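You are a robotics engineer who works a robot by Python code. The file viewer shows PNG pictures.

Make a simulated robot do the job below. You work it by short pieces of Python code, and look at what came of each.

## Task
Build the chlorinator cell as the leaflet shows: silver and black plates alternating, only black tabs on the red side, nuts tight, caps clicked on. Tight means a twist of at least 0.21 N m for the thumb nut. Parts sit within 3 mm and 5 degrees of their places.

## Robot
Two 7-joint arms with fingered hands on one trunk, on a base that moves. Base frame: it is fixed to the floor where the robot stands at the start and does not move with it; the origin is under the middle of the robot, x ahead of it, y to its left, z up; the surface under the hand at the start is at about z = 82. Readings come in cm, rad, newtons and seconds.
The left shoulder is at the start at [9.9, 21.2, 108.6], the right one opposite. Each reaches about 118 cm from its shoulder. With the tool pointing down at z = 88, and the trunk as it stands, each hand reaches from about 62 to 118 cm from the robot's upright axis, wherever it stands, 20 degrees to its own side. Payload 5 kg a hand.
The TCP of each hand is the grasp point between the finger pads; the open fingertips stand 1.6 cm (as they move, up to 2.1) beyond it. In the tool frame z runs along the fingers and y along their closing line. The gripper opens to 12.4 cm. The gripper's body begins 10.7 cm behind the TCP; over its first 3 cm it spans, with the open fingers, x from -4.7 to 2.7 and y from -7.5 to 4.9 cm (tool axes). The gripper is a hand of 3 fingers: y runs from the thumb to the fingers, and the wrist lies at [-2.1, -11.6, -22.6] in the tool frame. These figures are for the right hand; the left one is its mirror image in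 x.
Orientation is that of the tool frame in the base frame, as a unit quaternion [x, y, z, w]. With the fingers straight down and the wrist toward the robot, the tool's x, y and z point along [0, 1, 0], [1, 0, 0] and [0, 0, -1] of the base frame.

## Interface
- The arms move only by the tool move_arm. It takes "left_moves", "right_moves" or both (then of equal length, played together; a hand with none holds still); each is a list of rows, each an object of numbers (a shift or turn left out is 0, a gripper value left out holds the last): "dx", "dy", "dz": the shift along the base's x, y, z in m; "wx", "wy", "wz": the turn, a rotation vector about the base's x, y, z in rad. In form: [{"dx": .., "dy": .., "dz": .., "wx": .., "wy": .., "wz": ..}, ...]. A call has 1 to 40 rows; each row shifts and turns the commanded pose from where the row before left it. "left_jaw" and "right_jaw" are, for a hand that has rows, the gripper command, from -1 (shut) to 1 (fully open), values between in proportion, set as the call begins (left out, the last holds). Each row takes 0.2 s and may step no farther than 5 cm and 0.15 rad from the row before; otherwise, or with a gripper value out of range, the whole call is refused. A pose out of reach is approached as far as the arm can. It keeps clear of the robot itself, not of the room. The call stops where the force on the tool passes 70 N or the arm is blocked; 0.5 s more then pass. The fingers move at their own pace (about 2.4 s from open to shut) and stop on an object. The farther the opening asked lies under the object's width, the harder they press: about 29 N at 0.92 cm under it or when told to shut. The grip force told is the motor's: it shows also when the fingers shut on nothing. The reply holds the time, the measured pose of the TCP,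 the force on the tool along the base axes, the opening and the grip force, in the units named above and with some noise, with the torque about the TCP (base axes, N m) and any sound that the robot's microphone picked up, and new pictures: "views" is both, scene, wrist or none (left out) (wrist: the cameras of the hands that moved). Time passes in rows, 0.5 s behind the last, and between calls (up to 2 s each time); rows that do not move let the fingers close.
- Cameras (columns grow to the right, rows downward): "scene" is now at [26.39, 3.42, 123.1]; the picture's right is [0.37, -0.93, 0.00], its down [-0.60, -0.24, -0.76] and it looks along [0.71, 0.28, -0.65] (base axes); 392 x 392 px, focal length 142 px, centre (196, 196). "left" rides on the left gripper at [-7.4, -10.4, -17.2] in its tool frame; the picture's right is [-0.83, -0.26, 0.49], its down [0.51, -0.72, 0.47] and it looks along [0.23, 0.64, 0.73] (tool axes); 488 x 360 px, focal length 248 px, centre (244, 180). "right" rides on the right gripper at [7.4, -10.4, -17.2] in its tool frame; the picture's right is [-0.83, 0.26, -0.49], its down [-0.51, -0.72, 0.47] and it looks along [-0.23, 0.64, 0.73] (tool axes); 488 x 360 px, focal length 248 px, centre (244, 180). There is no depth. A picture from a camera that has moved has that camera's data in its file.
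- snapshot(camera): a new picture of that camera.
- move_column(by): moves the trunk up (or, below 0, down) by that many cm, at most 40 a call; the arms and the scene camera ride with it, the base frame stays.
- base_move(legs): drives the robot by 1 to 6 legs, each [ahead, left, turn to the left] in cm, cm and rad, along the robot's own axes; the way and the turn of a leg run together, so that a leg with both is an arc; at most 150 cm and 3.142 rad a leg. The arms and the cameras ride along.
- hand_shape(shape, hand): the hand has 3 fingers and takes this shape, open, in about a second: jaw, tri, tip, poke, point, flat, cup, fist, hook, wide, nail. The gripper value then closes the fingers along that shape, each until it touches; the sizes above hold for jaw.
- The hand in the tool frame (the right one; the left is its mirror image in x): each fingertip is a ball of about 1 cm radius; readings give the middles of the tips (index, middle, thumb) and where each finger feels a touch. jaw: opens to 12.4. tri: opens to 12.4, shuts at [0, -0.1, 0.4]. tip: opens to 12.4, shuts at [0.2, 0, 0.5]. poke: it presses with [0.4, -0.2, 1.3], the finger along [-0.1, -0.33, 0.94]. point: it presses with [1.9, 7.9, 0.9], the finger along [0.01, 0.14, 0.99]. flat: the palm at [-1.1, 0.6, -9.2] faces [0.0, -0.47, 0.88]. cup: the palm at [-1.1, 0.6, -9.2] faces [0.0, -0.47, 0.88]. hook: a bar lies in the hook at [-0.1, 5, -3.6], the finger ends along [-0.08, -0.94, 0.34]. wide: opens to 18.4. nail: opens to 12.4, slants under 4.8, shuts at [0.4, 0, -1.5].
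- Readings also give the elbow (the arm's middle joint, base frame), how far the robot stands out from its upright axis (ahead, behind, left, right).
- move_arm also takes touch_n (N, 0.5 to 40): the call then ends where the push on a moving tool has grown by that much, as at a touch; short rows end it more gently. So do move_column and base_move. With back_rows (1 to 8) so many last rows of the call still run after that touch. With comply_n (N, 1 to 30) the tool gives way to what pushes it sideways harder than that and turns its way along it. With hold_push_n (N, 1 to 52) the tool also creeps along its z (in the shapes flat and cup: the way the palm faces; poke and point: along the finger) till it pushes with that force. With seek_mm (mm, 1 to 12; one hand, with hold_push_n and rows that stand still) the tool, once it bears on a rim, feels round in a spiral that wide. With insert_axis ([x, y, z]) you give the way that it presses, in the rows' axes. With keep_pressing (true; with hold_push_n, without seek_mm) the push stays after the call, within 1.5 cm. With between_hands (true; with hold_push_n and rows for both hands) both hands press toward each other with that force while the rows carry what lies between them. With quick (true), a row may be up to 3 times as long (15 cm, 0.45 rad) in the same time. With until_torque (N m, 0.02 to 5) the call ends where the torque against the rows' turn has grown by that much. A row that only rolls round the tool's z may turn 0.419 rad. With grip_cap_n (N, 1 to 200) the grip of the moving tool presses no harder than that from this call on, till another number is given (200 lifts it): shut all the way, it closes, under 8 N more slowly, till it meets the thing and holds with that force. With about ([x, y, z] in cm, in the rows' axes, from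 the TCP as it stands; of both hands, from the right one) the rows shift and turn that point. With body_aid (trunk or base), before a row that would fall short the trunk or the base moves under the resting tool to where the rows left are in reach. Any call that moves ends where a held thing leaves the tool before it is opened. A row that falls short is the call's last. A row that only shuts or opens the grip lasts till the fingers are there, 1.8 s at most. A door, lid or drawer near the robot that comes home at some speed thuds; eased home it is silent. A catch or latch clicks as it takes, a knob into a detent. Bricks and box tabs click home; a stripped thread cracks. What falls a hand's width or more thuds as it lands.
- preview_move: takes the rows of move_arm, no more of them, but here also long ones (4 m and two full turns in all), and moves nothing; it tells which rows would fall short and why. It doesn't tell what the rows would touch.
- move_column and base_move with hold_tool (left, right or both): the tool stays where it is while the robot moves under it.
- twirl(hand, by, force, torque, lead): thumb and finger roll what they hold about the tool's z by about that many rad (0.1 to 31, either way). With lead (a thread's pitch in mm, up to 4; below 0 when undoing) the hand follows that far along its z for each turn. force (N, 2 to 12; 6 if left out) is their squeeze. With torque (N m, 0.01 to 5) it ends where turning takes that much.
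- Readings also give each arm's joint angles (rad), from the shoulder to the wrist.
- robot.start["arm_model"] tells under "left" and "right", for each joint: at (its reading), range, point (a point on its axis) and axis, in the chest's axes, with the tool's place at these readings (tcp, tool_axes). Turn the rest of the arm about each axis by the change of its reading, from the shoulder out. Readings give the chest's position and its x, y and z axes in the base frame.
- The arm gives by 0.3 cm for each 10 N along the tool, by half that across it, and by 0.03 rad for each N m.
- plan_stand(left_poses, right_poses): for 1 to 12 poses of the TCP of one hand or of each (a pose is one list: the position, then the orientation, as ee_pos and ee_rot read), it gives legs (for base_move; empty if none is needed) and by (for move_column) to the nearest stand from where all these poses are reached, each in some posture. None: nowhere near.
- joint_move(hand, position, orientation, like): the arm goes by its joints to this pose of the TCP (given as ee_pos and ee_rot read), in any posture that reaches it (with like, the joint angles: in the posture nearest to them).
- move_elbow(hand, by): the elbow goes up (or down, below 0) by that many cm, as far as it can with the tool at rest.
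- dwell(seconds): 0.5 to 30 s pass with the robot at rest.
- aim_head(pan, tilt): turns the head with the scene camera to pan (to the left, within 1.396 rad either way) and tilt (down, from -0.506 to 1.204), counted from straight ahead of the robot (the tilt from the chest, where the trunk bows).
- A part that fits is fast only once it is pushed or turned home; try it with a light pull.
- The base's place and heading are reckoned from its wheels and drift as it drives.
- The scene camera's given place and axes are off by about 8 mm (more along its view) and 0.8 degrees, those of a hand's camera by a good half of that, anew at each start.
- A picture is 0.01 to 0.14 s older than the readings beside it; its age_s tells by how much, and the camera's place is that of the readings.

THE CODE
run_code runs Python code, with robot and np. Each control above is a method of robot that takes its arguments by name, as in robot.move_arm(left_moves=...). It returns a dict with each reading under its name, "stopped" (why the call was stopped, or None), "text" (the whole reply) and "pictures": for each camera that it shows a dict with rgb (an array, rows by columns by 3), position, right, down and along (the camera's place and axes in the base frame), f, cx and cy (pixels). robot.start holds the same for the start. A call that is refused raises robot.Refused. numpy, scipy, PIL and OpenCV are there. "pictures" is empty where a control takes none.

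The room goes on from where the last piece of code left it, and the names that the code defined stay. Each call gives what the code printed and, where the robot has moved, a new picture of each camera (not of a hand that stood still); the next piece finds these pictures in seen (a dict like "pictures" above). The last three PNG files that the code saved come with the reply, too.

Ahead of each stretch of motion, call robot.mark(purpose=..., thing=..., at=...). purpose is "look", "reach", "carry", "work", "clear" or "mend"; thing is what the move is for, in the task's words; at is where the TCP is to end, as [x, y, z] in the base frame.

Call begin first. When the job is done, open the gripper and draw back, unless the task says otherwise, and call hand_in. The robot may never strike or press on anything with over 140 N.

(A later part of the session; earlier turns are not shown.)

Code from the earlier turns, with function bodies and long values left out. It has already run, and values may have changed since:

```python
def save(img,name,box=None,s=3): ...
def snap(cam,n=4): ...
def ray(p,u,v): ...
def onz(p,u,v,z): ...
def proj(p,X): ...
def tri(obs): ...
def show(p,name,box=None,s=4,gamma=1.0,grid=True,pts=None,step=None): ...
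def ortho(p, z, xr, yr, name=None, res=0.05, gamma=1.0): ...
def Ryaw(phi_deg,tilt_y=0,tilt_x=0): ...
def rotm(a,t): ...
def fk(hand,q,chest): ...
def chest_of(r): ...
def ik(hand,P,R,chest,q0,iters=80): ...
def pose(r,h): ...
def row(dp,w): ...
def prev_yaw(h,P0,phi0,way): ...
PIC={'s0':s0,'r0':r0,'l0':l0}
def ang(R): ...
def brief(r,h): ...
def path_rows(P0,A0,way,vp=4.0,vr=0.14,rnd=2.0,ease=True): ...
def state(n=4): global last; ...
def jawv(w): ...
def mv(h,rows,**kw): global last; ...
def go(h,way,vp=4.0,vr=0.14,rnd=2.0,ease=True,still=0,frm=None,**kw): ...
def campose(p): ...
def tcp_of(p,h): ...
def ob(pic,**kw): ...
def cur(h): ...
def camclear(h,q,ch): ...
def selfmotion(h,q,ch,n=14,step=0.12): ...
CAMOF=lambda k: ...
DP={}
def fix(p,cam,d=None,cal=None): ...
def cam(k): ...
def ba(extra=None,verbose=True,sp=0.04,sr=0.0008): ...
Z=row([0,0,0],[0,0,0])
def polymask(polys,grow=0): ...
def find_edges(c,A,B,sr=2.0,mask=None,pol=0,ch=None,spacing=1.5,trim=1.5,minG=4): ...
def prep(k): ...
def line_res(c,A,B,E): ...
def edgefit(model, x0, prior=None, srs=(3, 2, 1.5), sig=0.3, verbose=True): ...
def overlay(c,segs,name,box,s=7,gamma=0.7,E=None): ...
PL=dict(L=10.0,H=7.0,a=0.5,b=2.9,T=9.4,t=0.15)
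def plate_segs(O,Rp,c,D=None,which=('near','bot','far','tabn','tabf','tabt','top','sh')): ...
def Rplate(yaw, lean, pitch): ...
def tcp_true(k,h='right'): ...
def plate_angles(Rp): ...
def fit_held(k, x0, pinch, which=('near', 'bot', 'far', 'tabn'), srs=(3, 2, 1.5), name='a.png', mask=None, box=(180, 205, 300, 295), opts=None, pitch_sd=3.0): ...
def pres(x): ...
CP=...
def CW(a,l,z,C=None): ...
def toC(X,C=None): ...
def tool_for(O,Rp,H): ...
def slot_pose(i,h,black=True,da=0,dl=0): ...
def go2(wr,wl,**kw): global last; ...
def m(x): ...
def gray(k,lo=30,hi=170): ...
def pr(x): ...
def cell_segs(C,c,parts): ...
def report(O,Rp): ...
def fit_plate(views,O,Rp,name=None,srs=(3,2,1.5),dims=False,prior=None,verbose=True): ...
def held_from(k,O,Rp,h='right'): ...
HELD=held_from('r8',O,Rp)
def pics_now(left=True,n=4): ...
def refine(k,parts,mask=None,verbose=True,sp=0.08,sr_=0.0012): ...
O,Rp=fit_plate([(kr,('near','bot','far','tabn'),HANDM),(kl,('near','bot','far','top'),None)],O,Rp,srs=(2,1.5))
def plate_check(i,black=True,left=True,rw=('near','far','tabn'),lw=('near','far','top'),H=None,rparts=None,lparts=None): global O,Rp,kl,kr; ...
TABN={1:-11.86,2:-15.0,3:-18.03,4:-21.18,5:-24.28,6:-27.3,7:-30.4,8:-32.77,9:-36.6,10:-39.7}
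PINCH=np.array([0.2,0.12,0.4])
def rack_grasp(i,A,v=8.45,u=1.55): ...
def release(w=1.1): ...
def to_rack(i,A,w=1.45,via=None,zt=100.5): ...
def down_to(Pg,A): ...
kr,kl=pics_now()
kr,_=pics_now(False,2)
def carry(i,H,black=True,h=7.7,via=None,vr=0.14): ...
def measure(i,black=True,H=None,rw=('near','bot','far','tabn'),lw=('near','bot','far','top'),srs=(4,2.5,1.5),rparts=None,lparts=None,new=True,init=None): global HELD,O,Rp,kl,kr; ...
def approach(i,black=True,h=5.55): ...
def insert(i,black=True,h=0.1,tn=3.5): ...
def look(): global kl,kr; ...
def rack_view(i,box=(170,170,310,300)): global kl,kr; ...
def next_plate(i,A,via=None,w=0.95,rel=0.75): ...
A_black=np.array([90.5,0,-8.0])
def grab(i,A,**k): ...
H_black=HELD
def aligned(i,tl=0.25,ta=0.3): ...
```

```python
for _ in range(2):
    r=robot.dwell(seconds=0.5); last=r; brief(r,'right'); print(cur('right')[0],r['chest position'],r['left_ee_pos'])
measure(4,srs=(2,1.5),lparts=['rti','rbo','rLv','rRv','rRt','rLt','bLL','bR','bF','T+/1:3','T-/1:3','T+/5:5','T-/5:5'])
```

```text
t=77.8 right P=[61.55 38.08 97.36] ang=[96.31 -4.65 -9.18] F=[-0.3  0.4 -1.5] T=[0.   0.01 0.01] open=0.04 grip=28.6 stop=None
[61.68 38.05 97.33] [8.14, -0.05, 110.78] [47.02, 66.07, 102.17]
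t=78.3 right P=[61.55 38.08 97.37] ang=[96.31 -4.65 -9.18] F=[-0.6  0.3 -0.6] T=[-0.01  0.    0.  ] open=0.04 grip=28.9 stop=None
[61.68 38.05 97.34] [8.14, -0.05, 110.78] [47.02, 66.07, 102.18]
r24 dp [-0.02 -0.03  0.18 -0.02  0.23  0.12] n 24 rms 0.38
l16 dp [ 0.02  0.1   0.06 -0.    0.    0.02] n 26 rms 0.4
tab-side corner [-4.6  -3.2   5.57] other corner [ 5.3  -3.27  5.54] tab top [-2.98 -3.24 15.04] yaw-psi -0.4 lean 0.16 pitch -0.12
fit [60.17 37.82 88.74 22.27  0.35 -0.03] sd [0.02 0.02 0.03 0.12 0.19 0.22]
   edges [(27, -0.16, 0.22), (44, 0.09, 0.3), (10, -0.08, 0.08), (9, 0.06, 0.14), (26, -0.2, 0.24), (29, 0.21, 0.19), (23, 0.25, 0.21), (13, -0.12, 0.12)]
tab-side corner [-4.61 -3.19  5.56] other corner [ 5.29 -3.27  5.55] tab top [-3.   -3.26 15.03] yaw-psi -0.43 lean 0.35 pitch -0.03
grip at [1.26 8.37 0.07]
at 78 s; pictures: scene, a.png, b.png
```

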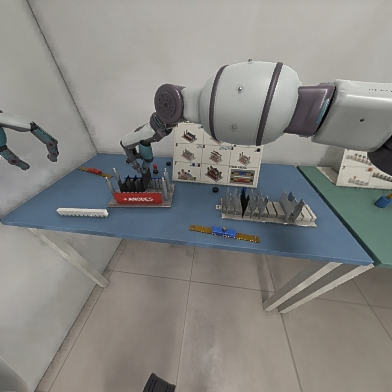

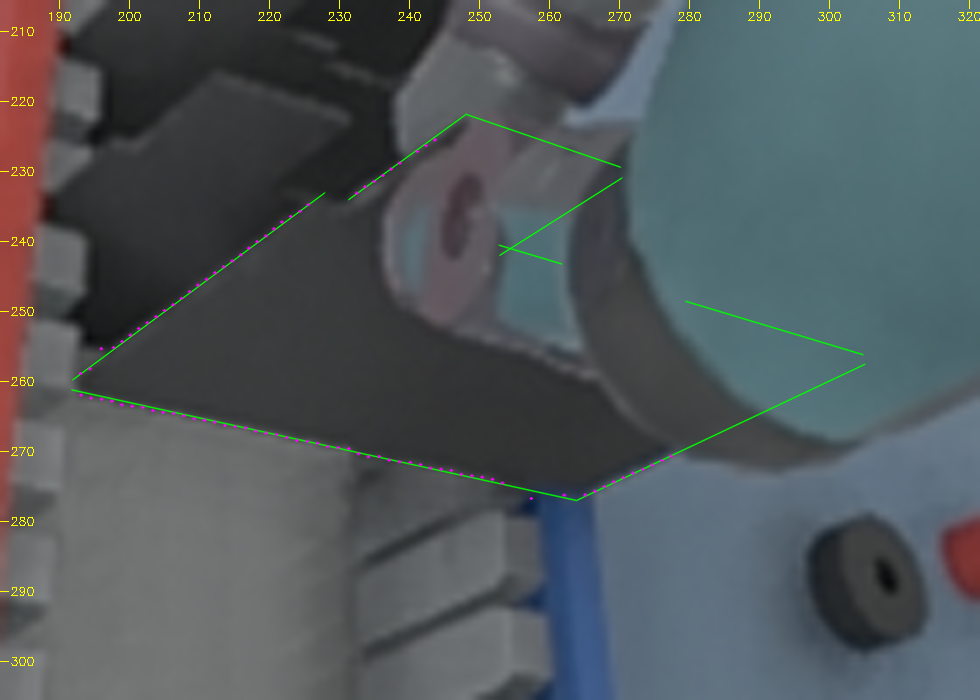

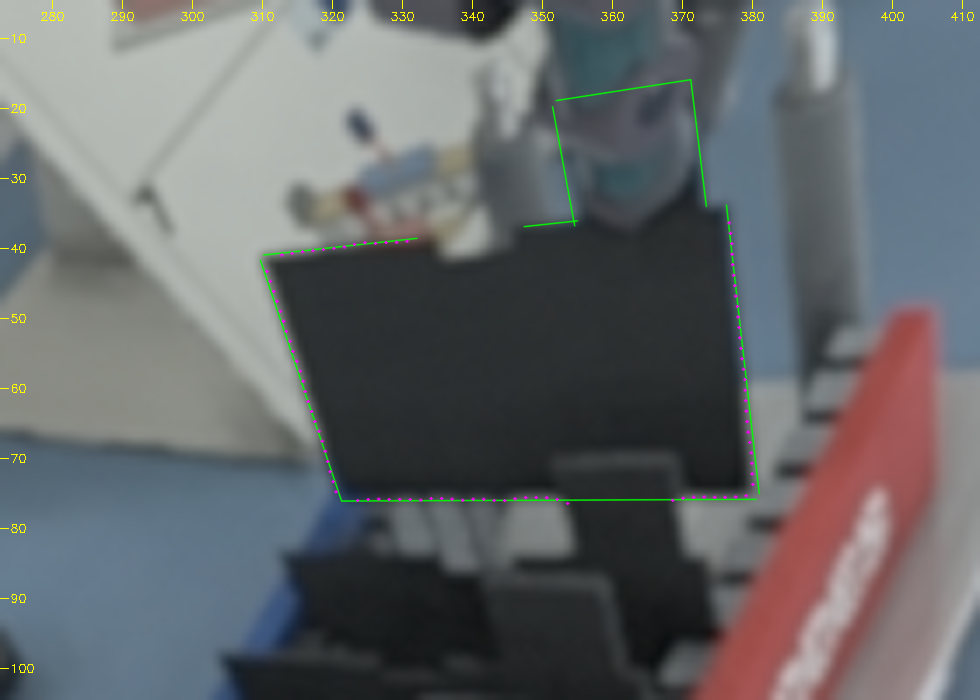

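```python
def insert(i,black=True,h=0.15,tn=3.5):
    Pt,Rt=tool_for(*slot_pose(i,h,black),HELD); P,R=tcp_true(kr); d=Pt-P; print('step',d)
    rows=[row([d[0]*0.75,d[1]*0.75,-0.1],[0,0,0]),row([d[0]*0.25,d[1]*0.25,-0.25],[0,0,0]),row([0,0,-0.3],[0,0,0]),row([0,0,-0.35],[0,0,0])]
    rest=-d[2]-1.0; n=int(np.ceil(rest/0.48)); rows+=[row([0,0,-rest/n],[0,0,0])]*n
    r=mv('right',rows,touch_n=tn)
    P2,R2=cur('right'); print('went down',P[2]-P2[2],'of',-d[2]); return r
insert(4); look()
```

```text
step [-0.34 -0.08 -5.4 ]
t=81.6 right P=[61.13 37.88 92.15] ang=[96.31 -4.65 -9.18] F=[0.6 1.2 2. ] T=[ 0.02  0.01 -0.01] open=0.04 grip=28.6 stop=None
   > right joints allow a turn about the tool's z of: [0.175, -2.094]
went down 5.432193114709591 of 5.403223933521815
at 82 s; pictures: scene, right, a.png, b.png
```

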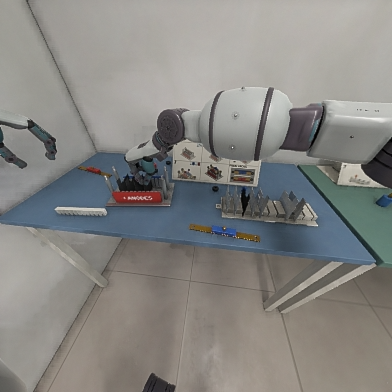

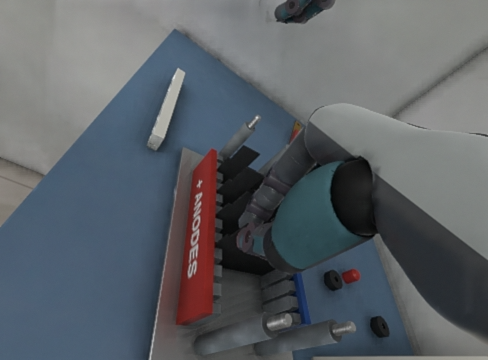

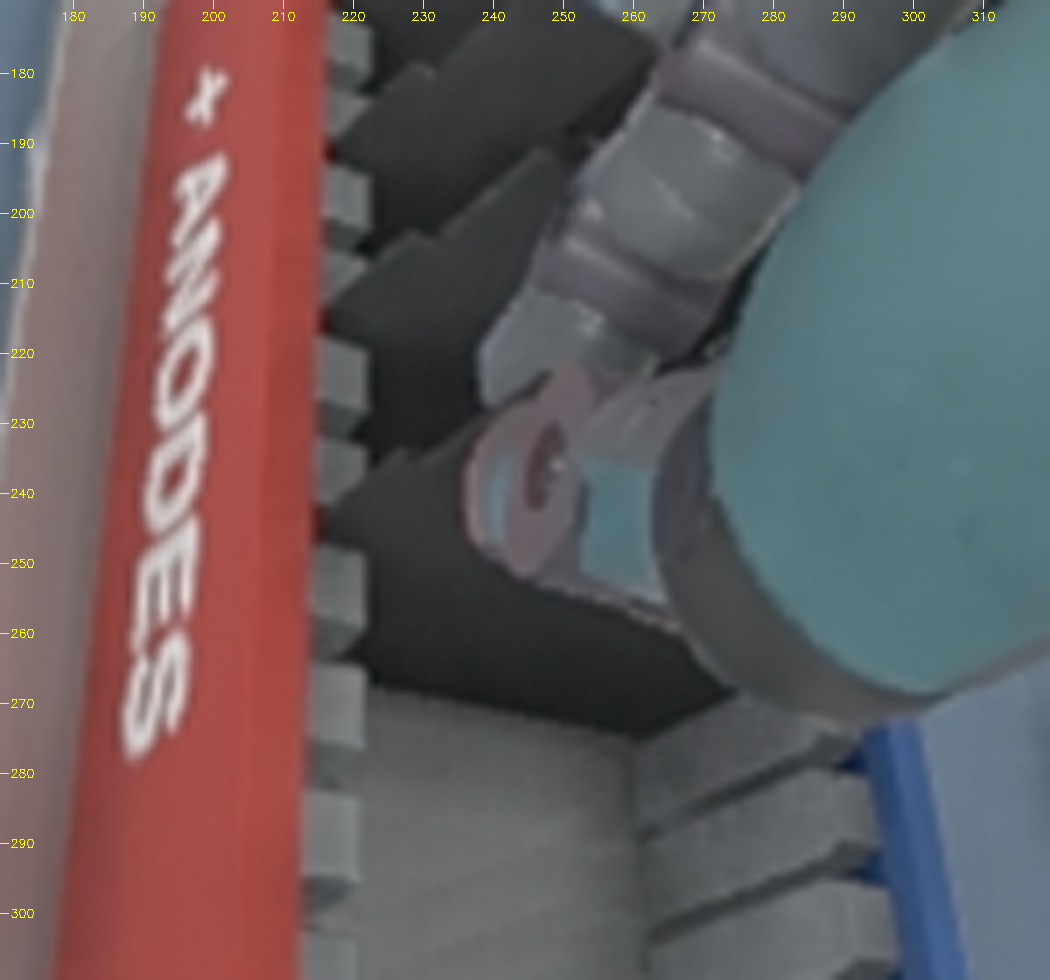

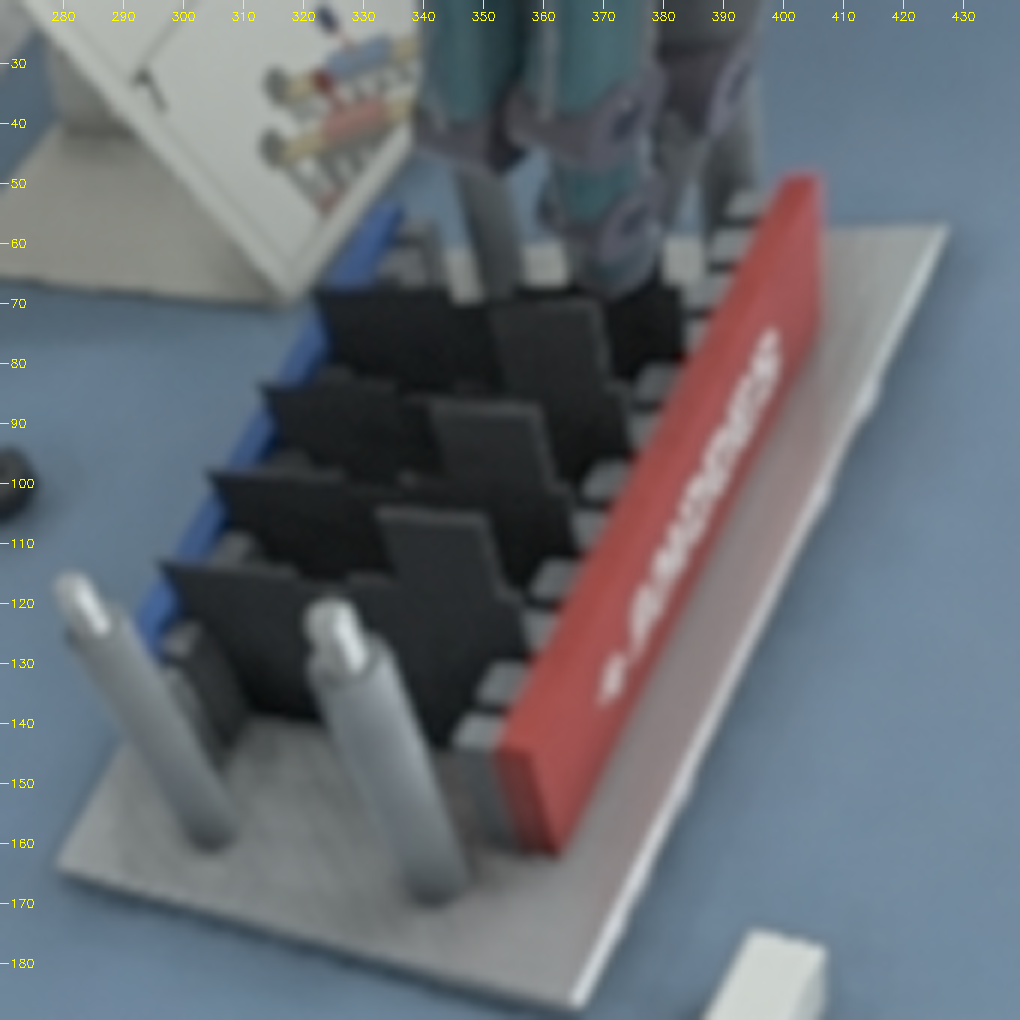

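```python
for kr_,kl_,a,b in (('r11','l4',(247.5,236.5),(360,87)),('r16','l8',(247,238),(368.5,67))):
    X,e=tri([(cam(kr_),*a),(cam(kl_),*b)]); P,R=tcp_true(kr_); print('thumb joint disc',R.T@(X-P),e, 'rel. to pinch in cell axes',toC(X)-toC(P+R@PINCH))
P,R=tcp_true('r11'); c=cam('l4')
# index joint discs lie on the side of the finger, about 1 cm toward +x of its middle
for nm,uv in (('DIP',(340,112)),('PIP',(338,98)),('MCPtop',(327,60))):
    d=R.T@ray(c,*uv); o=R.T@(c['position']-P); 
    for xx in (1.0,1.4): print(nm,o+d*(xx-o[0])/d[0])
show(PIC['l4'],'a.png',(280,0,400,130),9,0.7)
show(PIC['r7'],'b.png',(260,0,400,90),9,0.7)
show(PIC['r9'],'c.png',(200,0,350,100),9,0.7)
```

```text
thumb joint disc [ 1.29 -1.89 -2.28] [array([0.4, 0. ]), array([0.2, 0.1])] rel. to pinch in cell axes [-1.71 -2.04  2.3 ]
thumb joint disc [ 1.36 -2.13 -2.5 ] [array([0.9, 0. ]), array([0.4, 0.2])] rel. to pinch in cell axes [-1.89 -2.34  2.39]
DIP [ 1.    1.84 -1.05]
DIP [ 1.4   2.28 -1.58]
PIP [ 1.    1.92 -3.39]
PIP [ 1.4   2.37 -3.87]
MCPtop [ 1.    2.93 -9.17]
MCPtop [ 1.4   3.35 -9.51]
at 82 s; pictures: a.png, b.png, c.png
```

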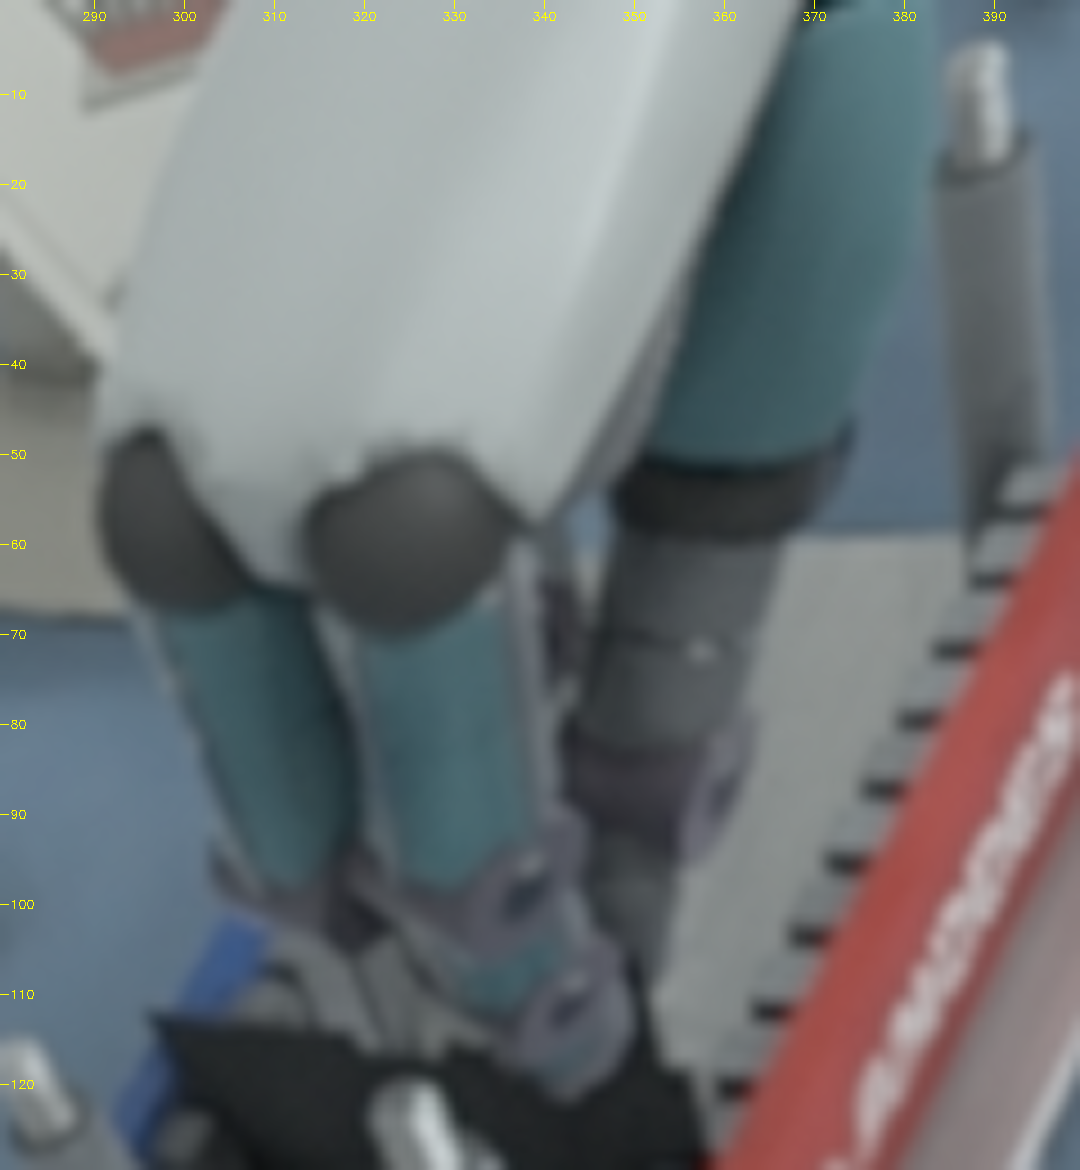

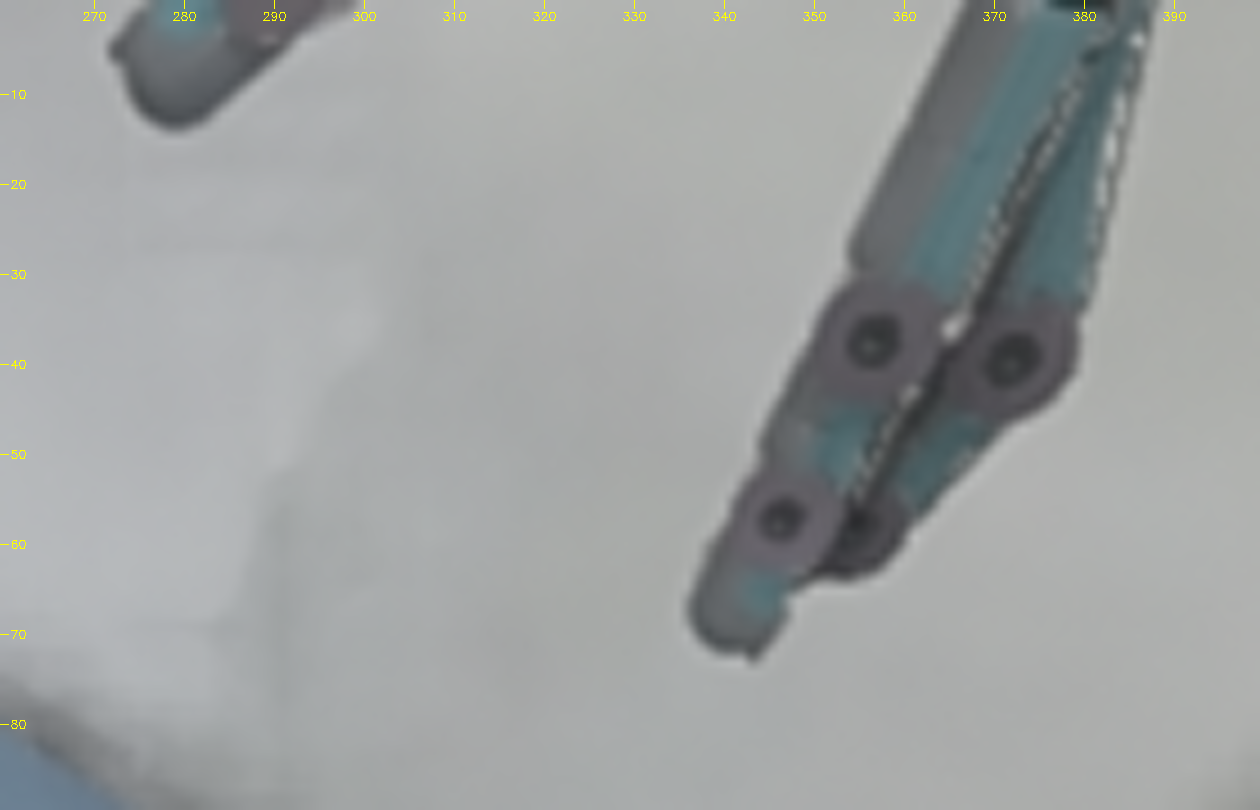

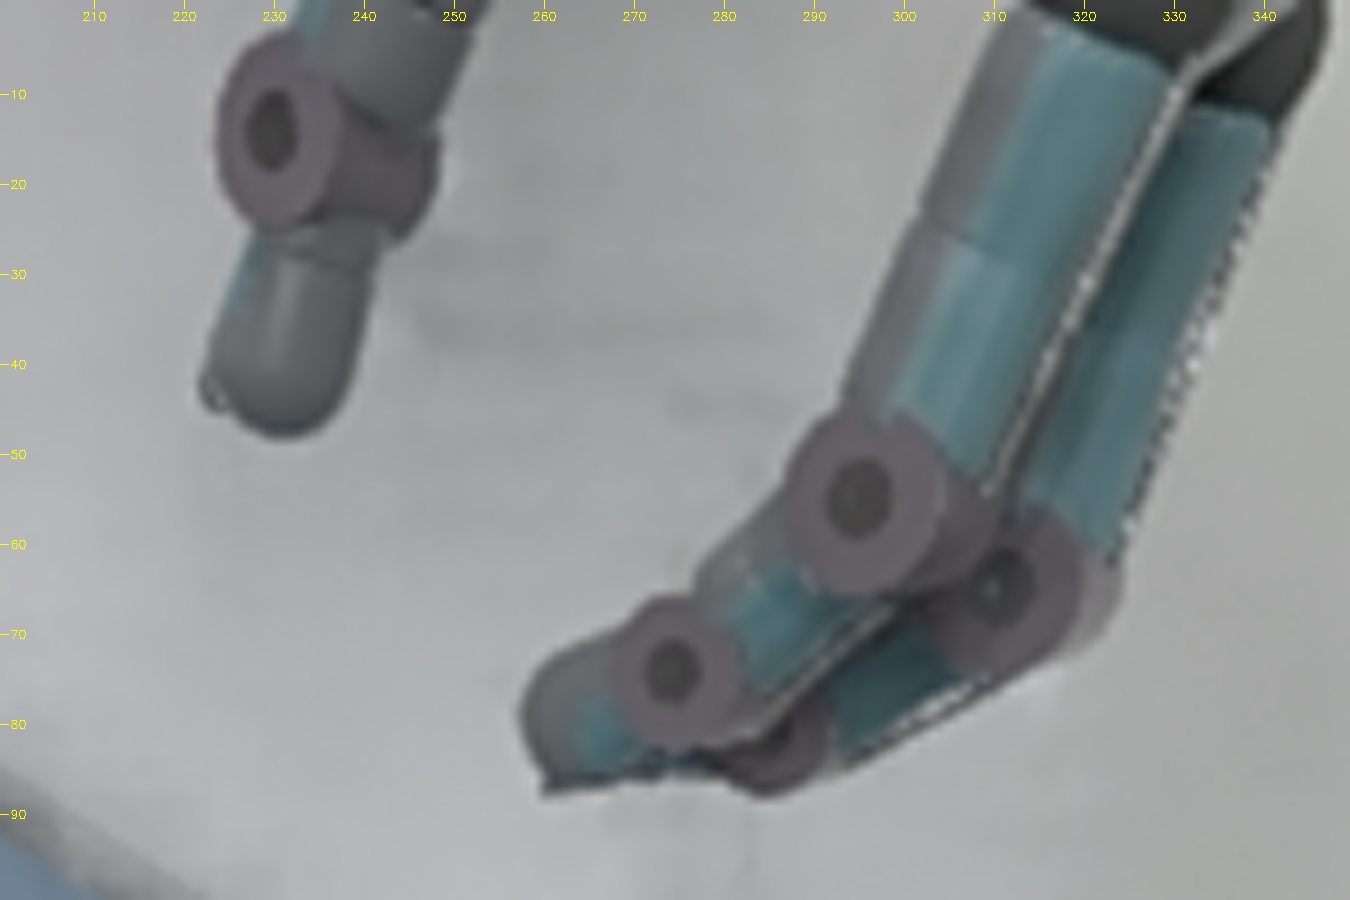

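```python
def to_rack(i,A,w=1.45,via=None,zt=100.5):
    Pg=rack_grasp(i,A); P,R=cur('right'); a=ang(R)
    robot.mark(purpose='reach',thing=('black' if i in (3,6,7,10,11) else 'silver')+' plate',at=[float(v) for v in Pg])
    way=[(np.r_[P[:2],zt-1.5],a)]+(via or [])+[(np.r_[Pg[:2],zt-2],A),(Pg+[0,0,3.2],A)]
    go('right',way,frm=(P,R),jaw=jawv(w),rnd=2.5,vp=3.8,still=3)
    return Pg
def carry(i,H,black=True,h=7.7,via=None,vr=0.14):
    Pt,Rt=tool_for(*slot_pose(i,h,black),H); At=ang(Rt); P,R=cur('right'); a=ang(R)
    robot.mark(purpose='carry',thing=('black' if black else 'silver')+' plate',at=[float(v) for v in Pt-[0,0,h]])
    up=np.r_[P[:2],104.5]
    way=[(up,a)]+(via or [])+[(np.r_[Pt[:2],106.0],At),(Pt+[0,0,1.5],At)]
    rows=[row([0,0,0.6],[0,0,0]),row([0,0,1.2],[0,0,0])]+path_rows(P+[0,0,1.8],a,way,vp=3.6,vr=vr,rnd=2.5)+[row([0,0,-1.0],[0,0,0]),row([0,0,-0.5],[0,0,0])]+[Z]*3
    while len(rows)>40: mv('right',rows[:7]); rows=rows[7:]
    return mv('right',rows)
c=next_plate(3,A_black,w=0.8,rel=0.8)
```

```text
t=83.1 right P=[61.23 37.86 91.91] ang=[96.31 -4.65 -9.18] F=[1.5 0.4 0.1] T=[ 0.04  0.01 -0.01] open=0.78 grip=0.0 stop=None
   > right joints allow a turn about the tool's z of: [0.175, -2.094]
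t=86.8 right P=[67.89 -0.31 94.96] ang=[90.68 -0.16 -7.68] F=[-0.5 -0.8  0.5] T=[0.02 0.02 0.  ] open=0.73 grip=0.0 stop=None
   > right joints allow a turn about the tool's z of: [3.665, -2.618]
[46.41, -52.21, 112.61] [2.314, 0.771, -1.557, 1.854, 2.089, -0.963, -0.618] (np.float64(10.51193713785949), np.float64(3.1699416176925763))
at 87 s; pictures: scene, right, a.png, b.png
```

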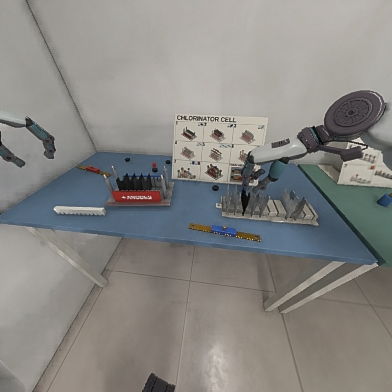

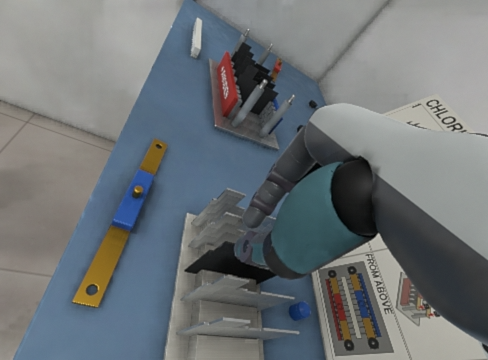

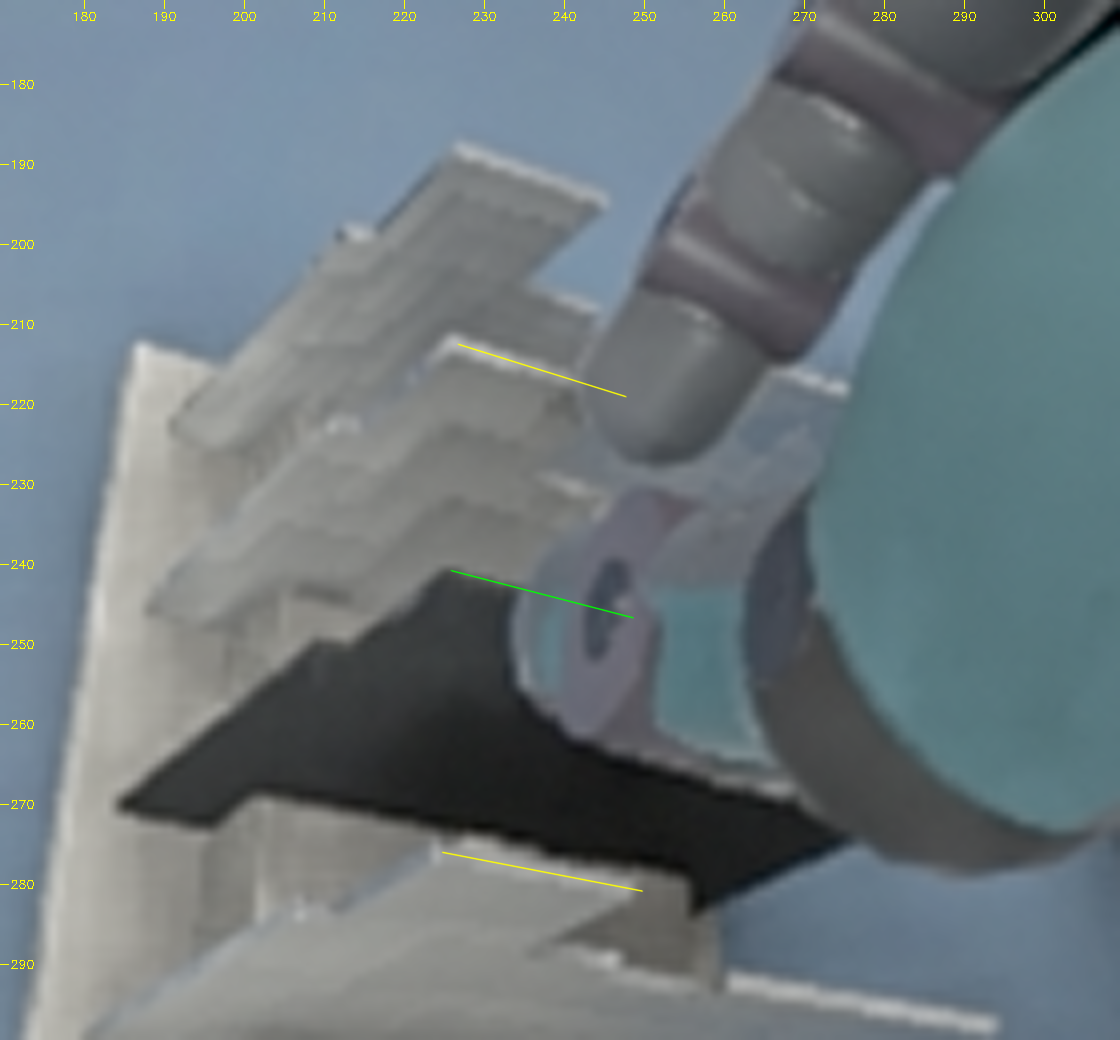

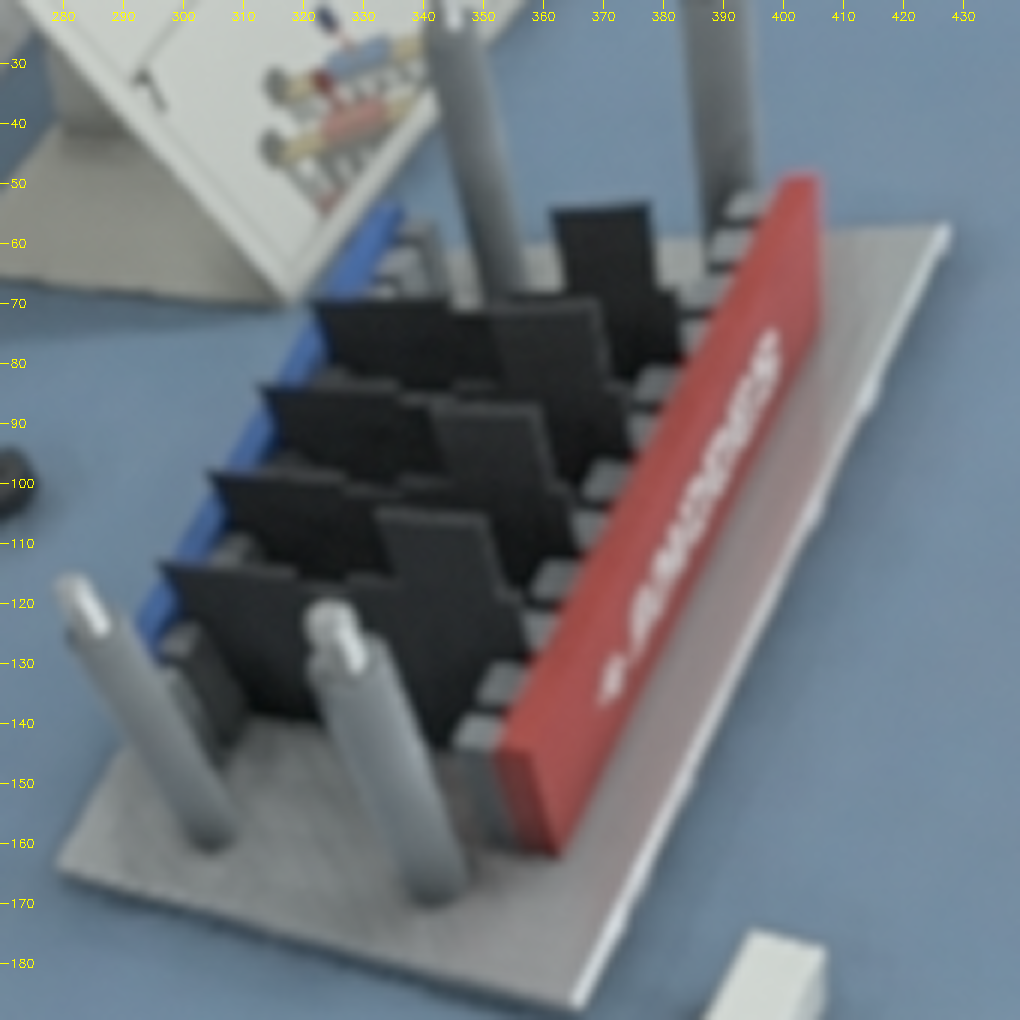

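```python
H_black=HELD
RP2=['rti/1:11','rbo','rLt','rLv','bL','rRv','bti/1:2','bto/0:2','T+/1:2','T-/1:2','T+/3:3','T-/3:3','U+/1:1','U-/1:1','bR']
LP2=['rti','rbo','rLv','rRv','rRt','rLt','bLL','bR','bF','T+/1:3','T-/1:3','T+/5:5','T-/5:5']
if grab(3,A_black):
    carry(2,H_black); measure(2,H=H_black,lparts=LP2,rparts=RP2)
    show(PIC[kr],'c.png',(120,150,340,360),6,0.7)
```

```text
t=88.5 right P=[68.   -0.5  92.13] ang=[90.68 -0.16 -8.15] F=[-1.1  0.7  0. ] T=[ 0.02 -0.02 -0.01] open=0.73 grip=0.1 stop=None
   > right joints allow a turn about the tool's z of: [3.665, -2.618]
miss [ 0.12 -0.16  0.01] [ 0.13 -0.01 -0.2 ]
t=89.4 right P=[67.99 -0.49 92.1 ] ang=[90.68 -0.16 -8.15] F=[ 0.7 -0.7 -0.7] T=[0.   0.   0.02] open=0.0 grip=29.3 stop=None
   > right joints allow a turn about the tool's z of: [3.665, -2.618]
[[0.45, 0.86, 0.5], [-1.25, -0.5, -5.98], [0.06, -0.66, 0.35]]
t=93.9 right P=[62.34 35.18 99.73] ang=[96.43 -4.63 -8.7 ] F=[-0.5 -0.4 -1. ] T=[-0.03  0.04  0.01] open=0.0 grip=29.3 stop=None
   > right joints allow a turn about the tool's z of: [2.443, -2.618]
r27 dp [ 0.09 -0.13  0.1  -0.14  0.23 -0.02] n 26 rms 0.33
l19 dp [0.01 0.09 0.07 0.   0.   0.  ] n 26 rms 0.48
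tab-side corner [-5.02 -6.35  8.  ] other corner [ 4.88 -6.44  7.95] tab top [-3.37 -6.34 17.47] yaw-psi -0.47 lean -0.19 pitch -0.27
fit [61.08 34.76 90.93 21.37 -0.32  1.92] sd [0.02 0.02 0.03 0.14 0.18 0.2 ]
   edges [(27, -0.41, 0.3), (47, 0.28, 0.52), (9, 0.05, 0.14), (12, 0.11, 0.46), (29, -0.17, 0.29), (40, 0.12, 0.11), (25, -0.02, 0.33), (14, -0.08, 0.09)]
tab-side corner [-4.95 -6.37  7.75] other corner [ 4.94 -6.6   8.08] tab top [-3.66 -6.35 17.28] yaw-psi -1.32 lean -0.32 pitch 1.92
grip at [1.52 8.57 0.06]
at 94 s; pictures: scene, right, a.png, b.png, c.png
```

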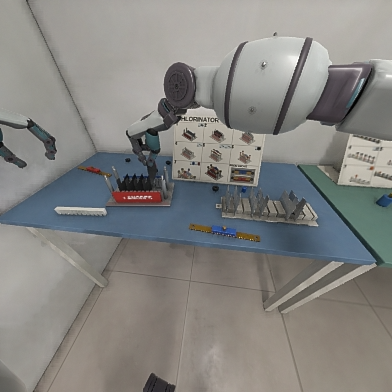

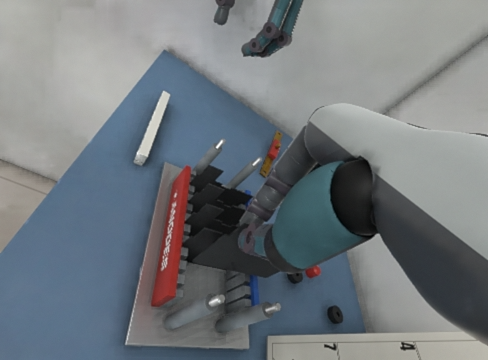

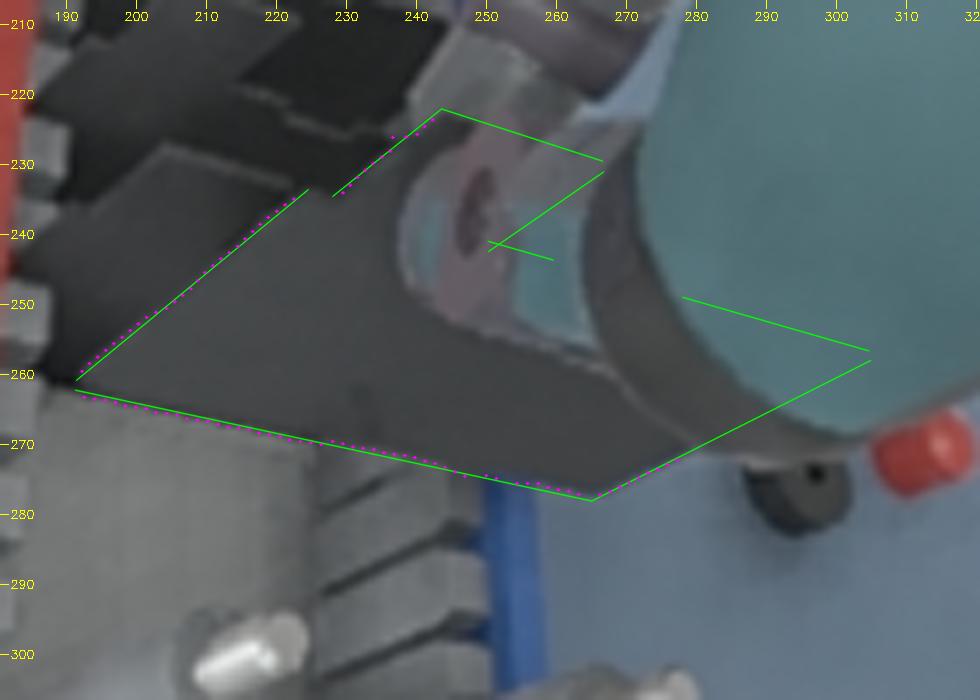

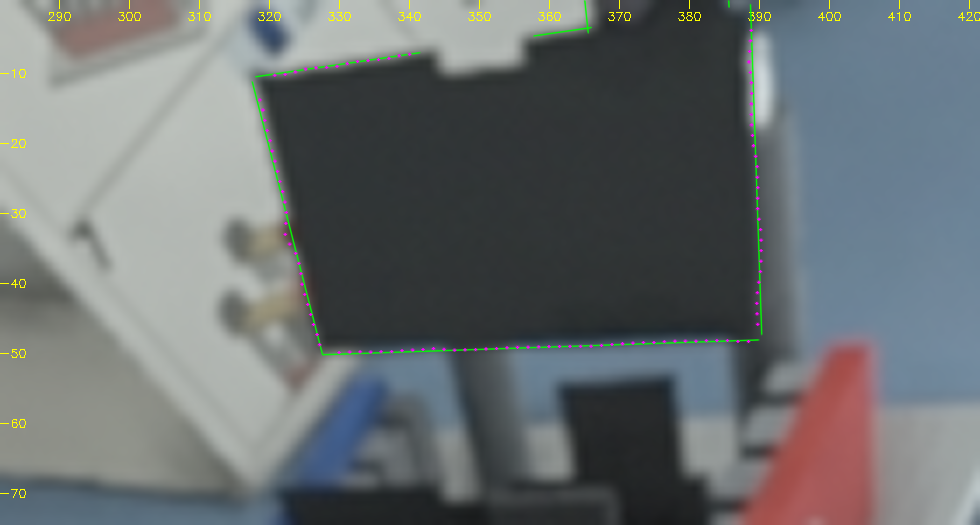

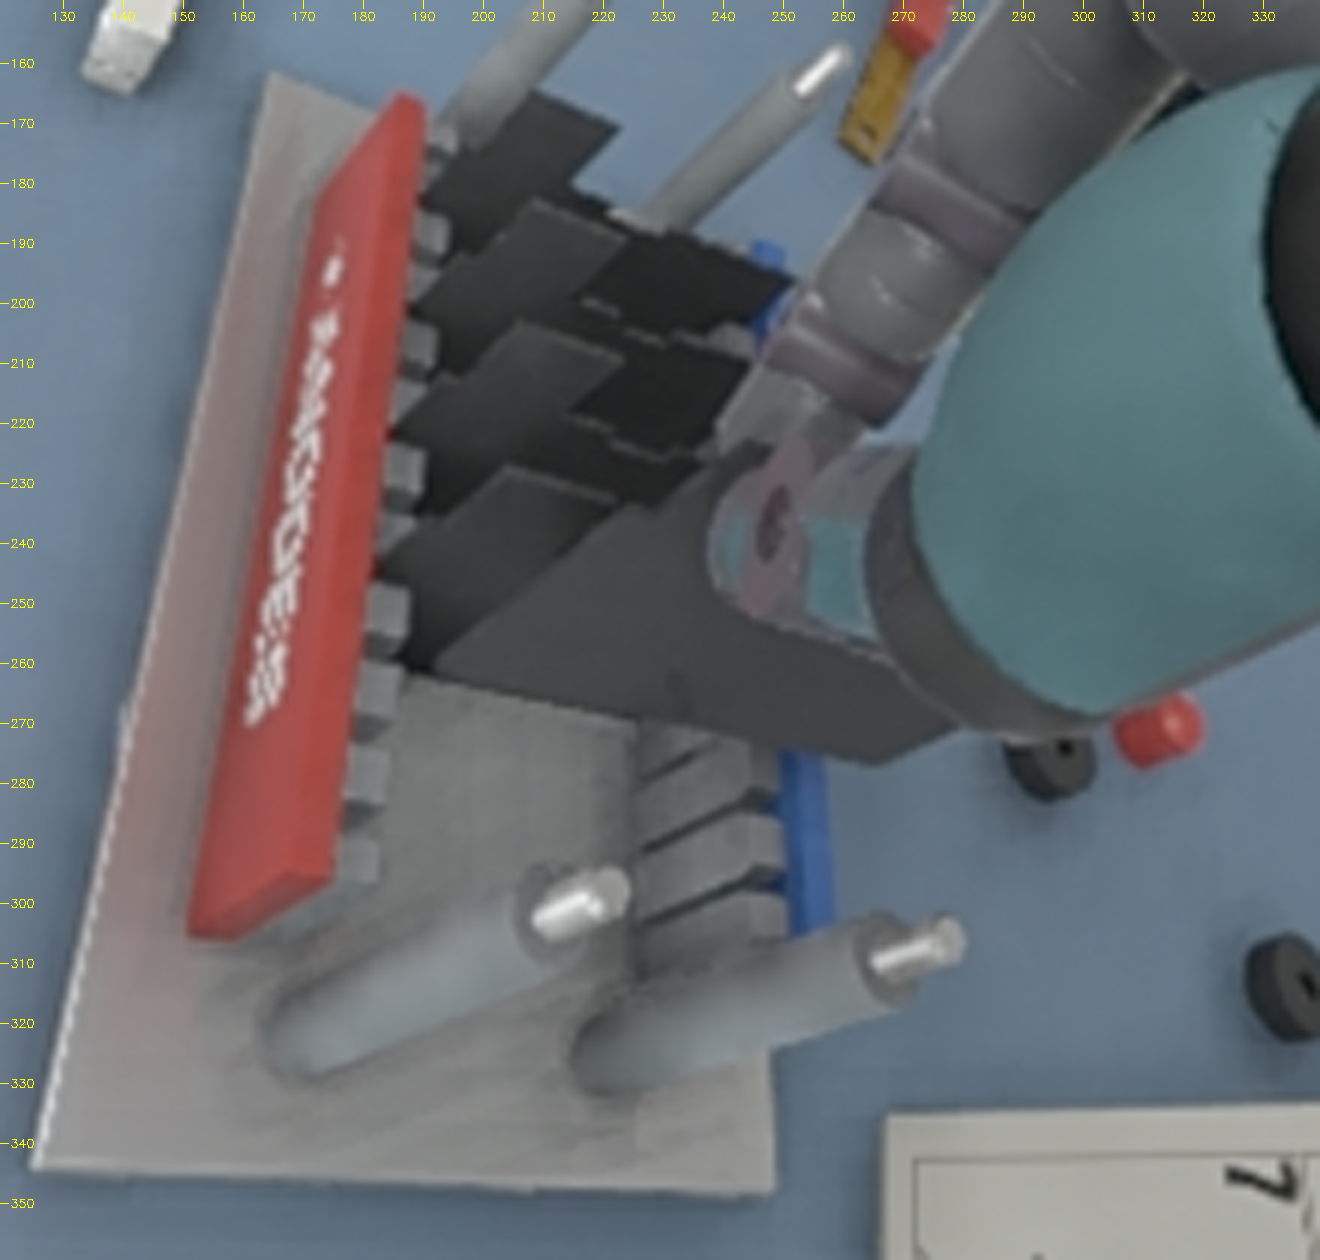

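```python
PIC['rposts']=PIC[kr]; DP['rposts']=DP[kr]
RP2=['rti/1:11','rbo','rLt','rLv','bL','rRv','bti/1:2','bto/0:2','T+/1:1','T-/1:2','T+/3:3','T-/3:3','U+/1:1','U-/1:1','bR']
approach(2); measure(2,srs=(2,1.5),lparts=LP2,rparts=RP2); aligned(2)
```

```text
step [ 0.3   0.07 -2.25] [1.33 1.94 0.19]
t=95.3 right P=[62.81 35.2  97.61] ang=[98.11 -2.44 -8.46] F=[-1.   0.5 -0.8] T=[-0.02 -0.03 -0.01] open=0.0 grip=28.7 stop=None
   > right joints allow a turn about the tool's z of: [2.269, -2.618]
r28 dp [ 0.05 -0.12  0.2  -0.02  0.17 -0.01] n 25 rms 0.34
l20 dp [ 0.03  0.11  0.04  0.01 -0.01  0.  ] n 24 rms 0.37
tab-side corner [-4.92 -6.44  5.47] other corner [ 4.98 -6.35  5.47] tab top [-3.32 -6.39 14.95] yaw-psi 0.5 lean -0.18 pitch 0.0
fit [61.04 34.75 88.73 22.56  0.21 -0.41] sd [0.02 0.02 0.03 0.13 0.19 0.22]
   edges [(27, -0.17, 0.28), (45, -0.07, 0.25), (10, 0.13, 0.14), (12, 0.09, 0.28), (25, 0.07, 0.39), (29, 0.18, 0.2), (23, -0.02, 0.31), (14, -0.25, 0.24)]
tab-side corner [-4.98 -6.36  5.55] other corner [ 4.92 -6.39  5.48] tab top [-3.32 -6.4  15.02] yaw-psi -0.13 lean 0.21 pitch -0.41
grip at [1.52 8.5  0.06]
aligned True
at 95 s; pictures: scene, right, a.png, b.png
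```

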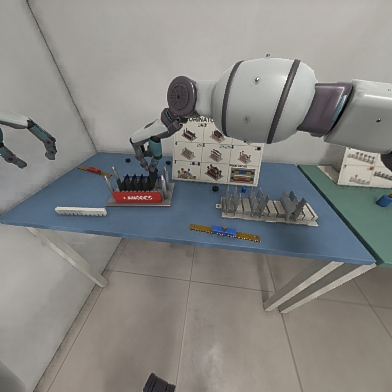

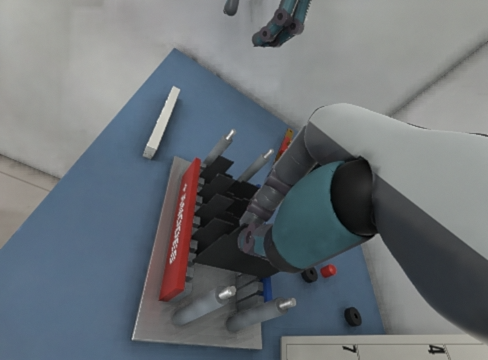

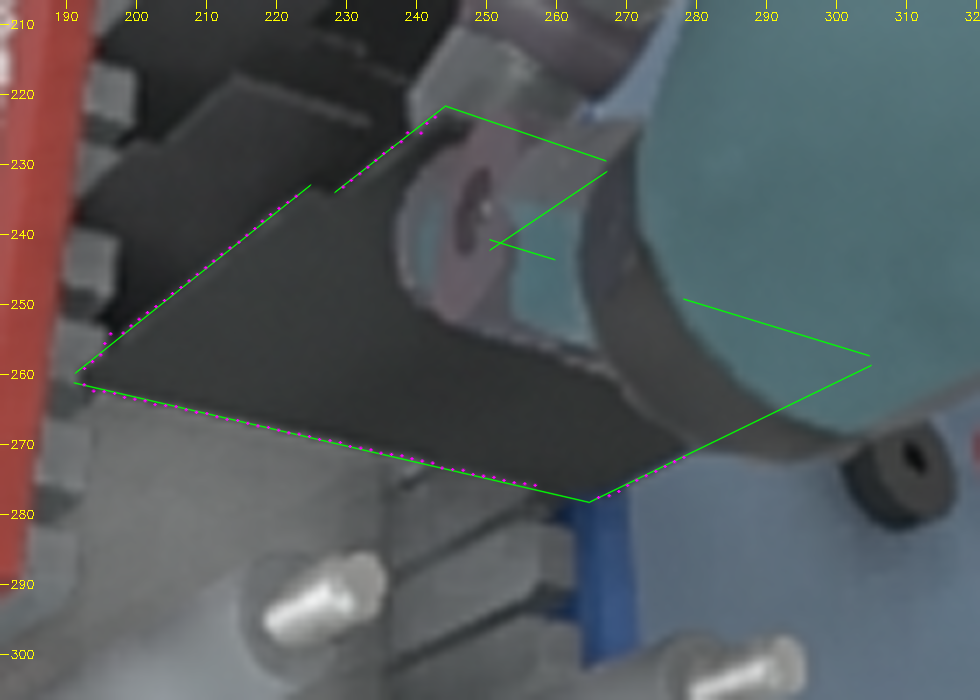

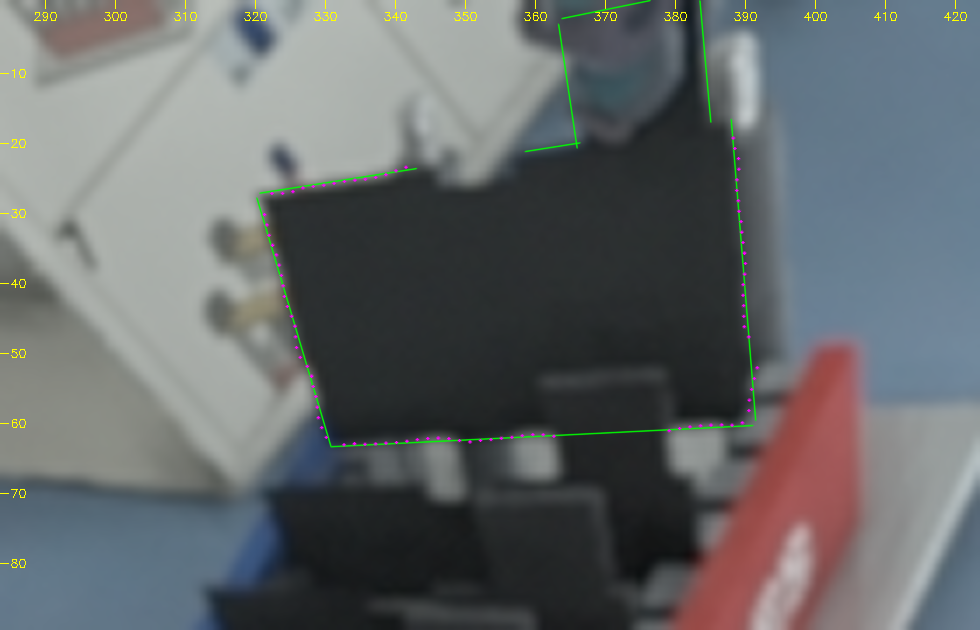

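```python
def insert(i,black=True,h=0.15,tn=3.5,lean=0,pit=0):
    Pt,Rt=tool_for(*slot_pose(i,h,black),HELD); P,R=tcp_true(kr); d=Pt-P; print('step',d)
    rows=[row([d[0]*0.75,d[1]*0.75,-0.1],[0,0,0]),row([d[0]*0.25,d[1]*0.25,-0.25],[0,0,0]),row([0,0,-0.3],[0,0,0]),row([0,0,-0.35],[0,0,0])]
    rest=-d[2]-1.0; n=int(np.ceil(rest/0.48)); ax=CW(1,0,0)-CW(0,0,0); lx=CW(0,1,0)-CW(0,0,0)
    for k in range(n):
        w=(-ax*np.radians(lean)+lx*np.radians(pit))/4 if 2<=k<6 else np.zeros(3)
        rows.append(row(np.array([0,0,-rest/n])+np.cross(w,-R@PINCH),w))
    r=mv('right',rows,touch_n=tn)
    P2,R2=cur('right'); print('went down',P[2]-P2[2],'of',-d[2]); return r
insert(2,lean=6); look(); show(PIC[kr],'a.png',(190,190,340,330),7,0.7); show(PIC[kl],'b.png',(300,0,440,120),8,0.7)
```

```text
step [-0.03 -0.01 -5.39]
t=98.4 right P=[62.64 35.28 92.32] ang=[98.39 -4.13 -3.03] F=[0.  2.5 0.1] T=[0.04 0.01 0.  ] open=0.0 grip=28.7 stop=None
   > right joints allow a turn about the tool's z of: [2.967, -1.92]
went down 5.290767762795468 of 5.38669007948269
at 98 s; pictures: scene, right, a.png, b.png
```

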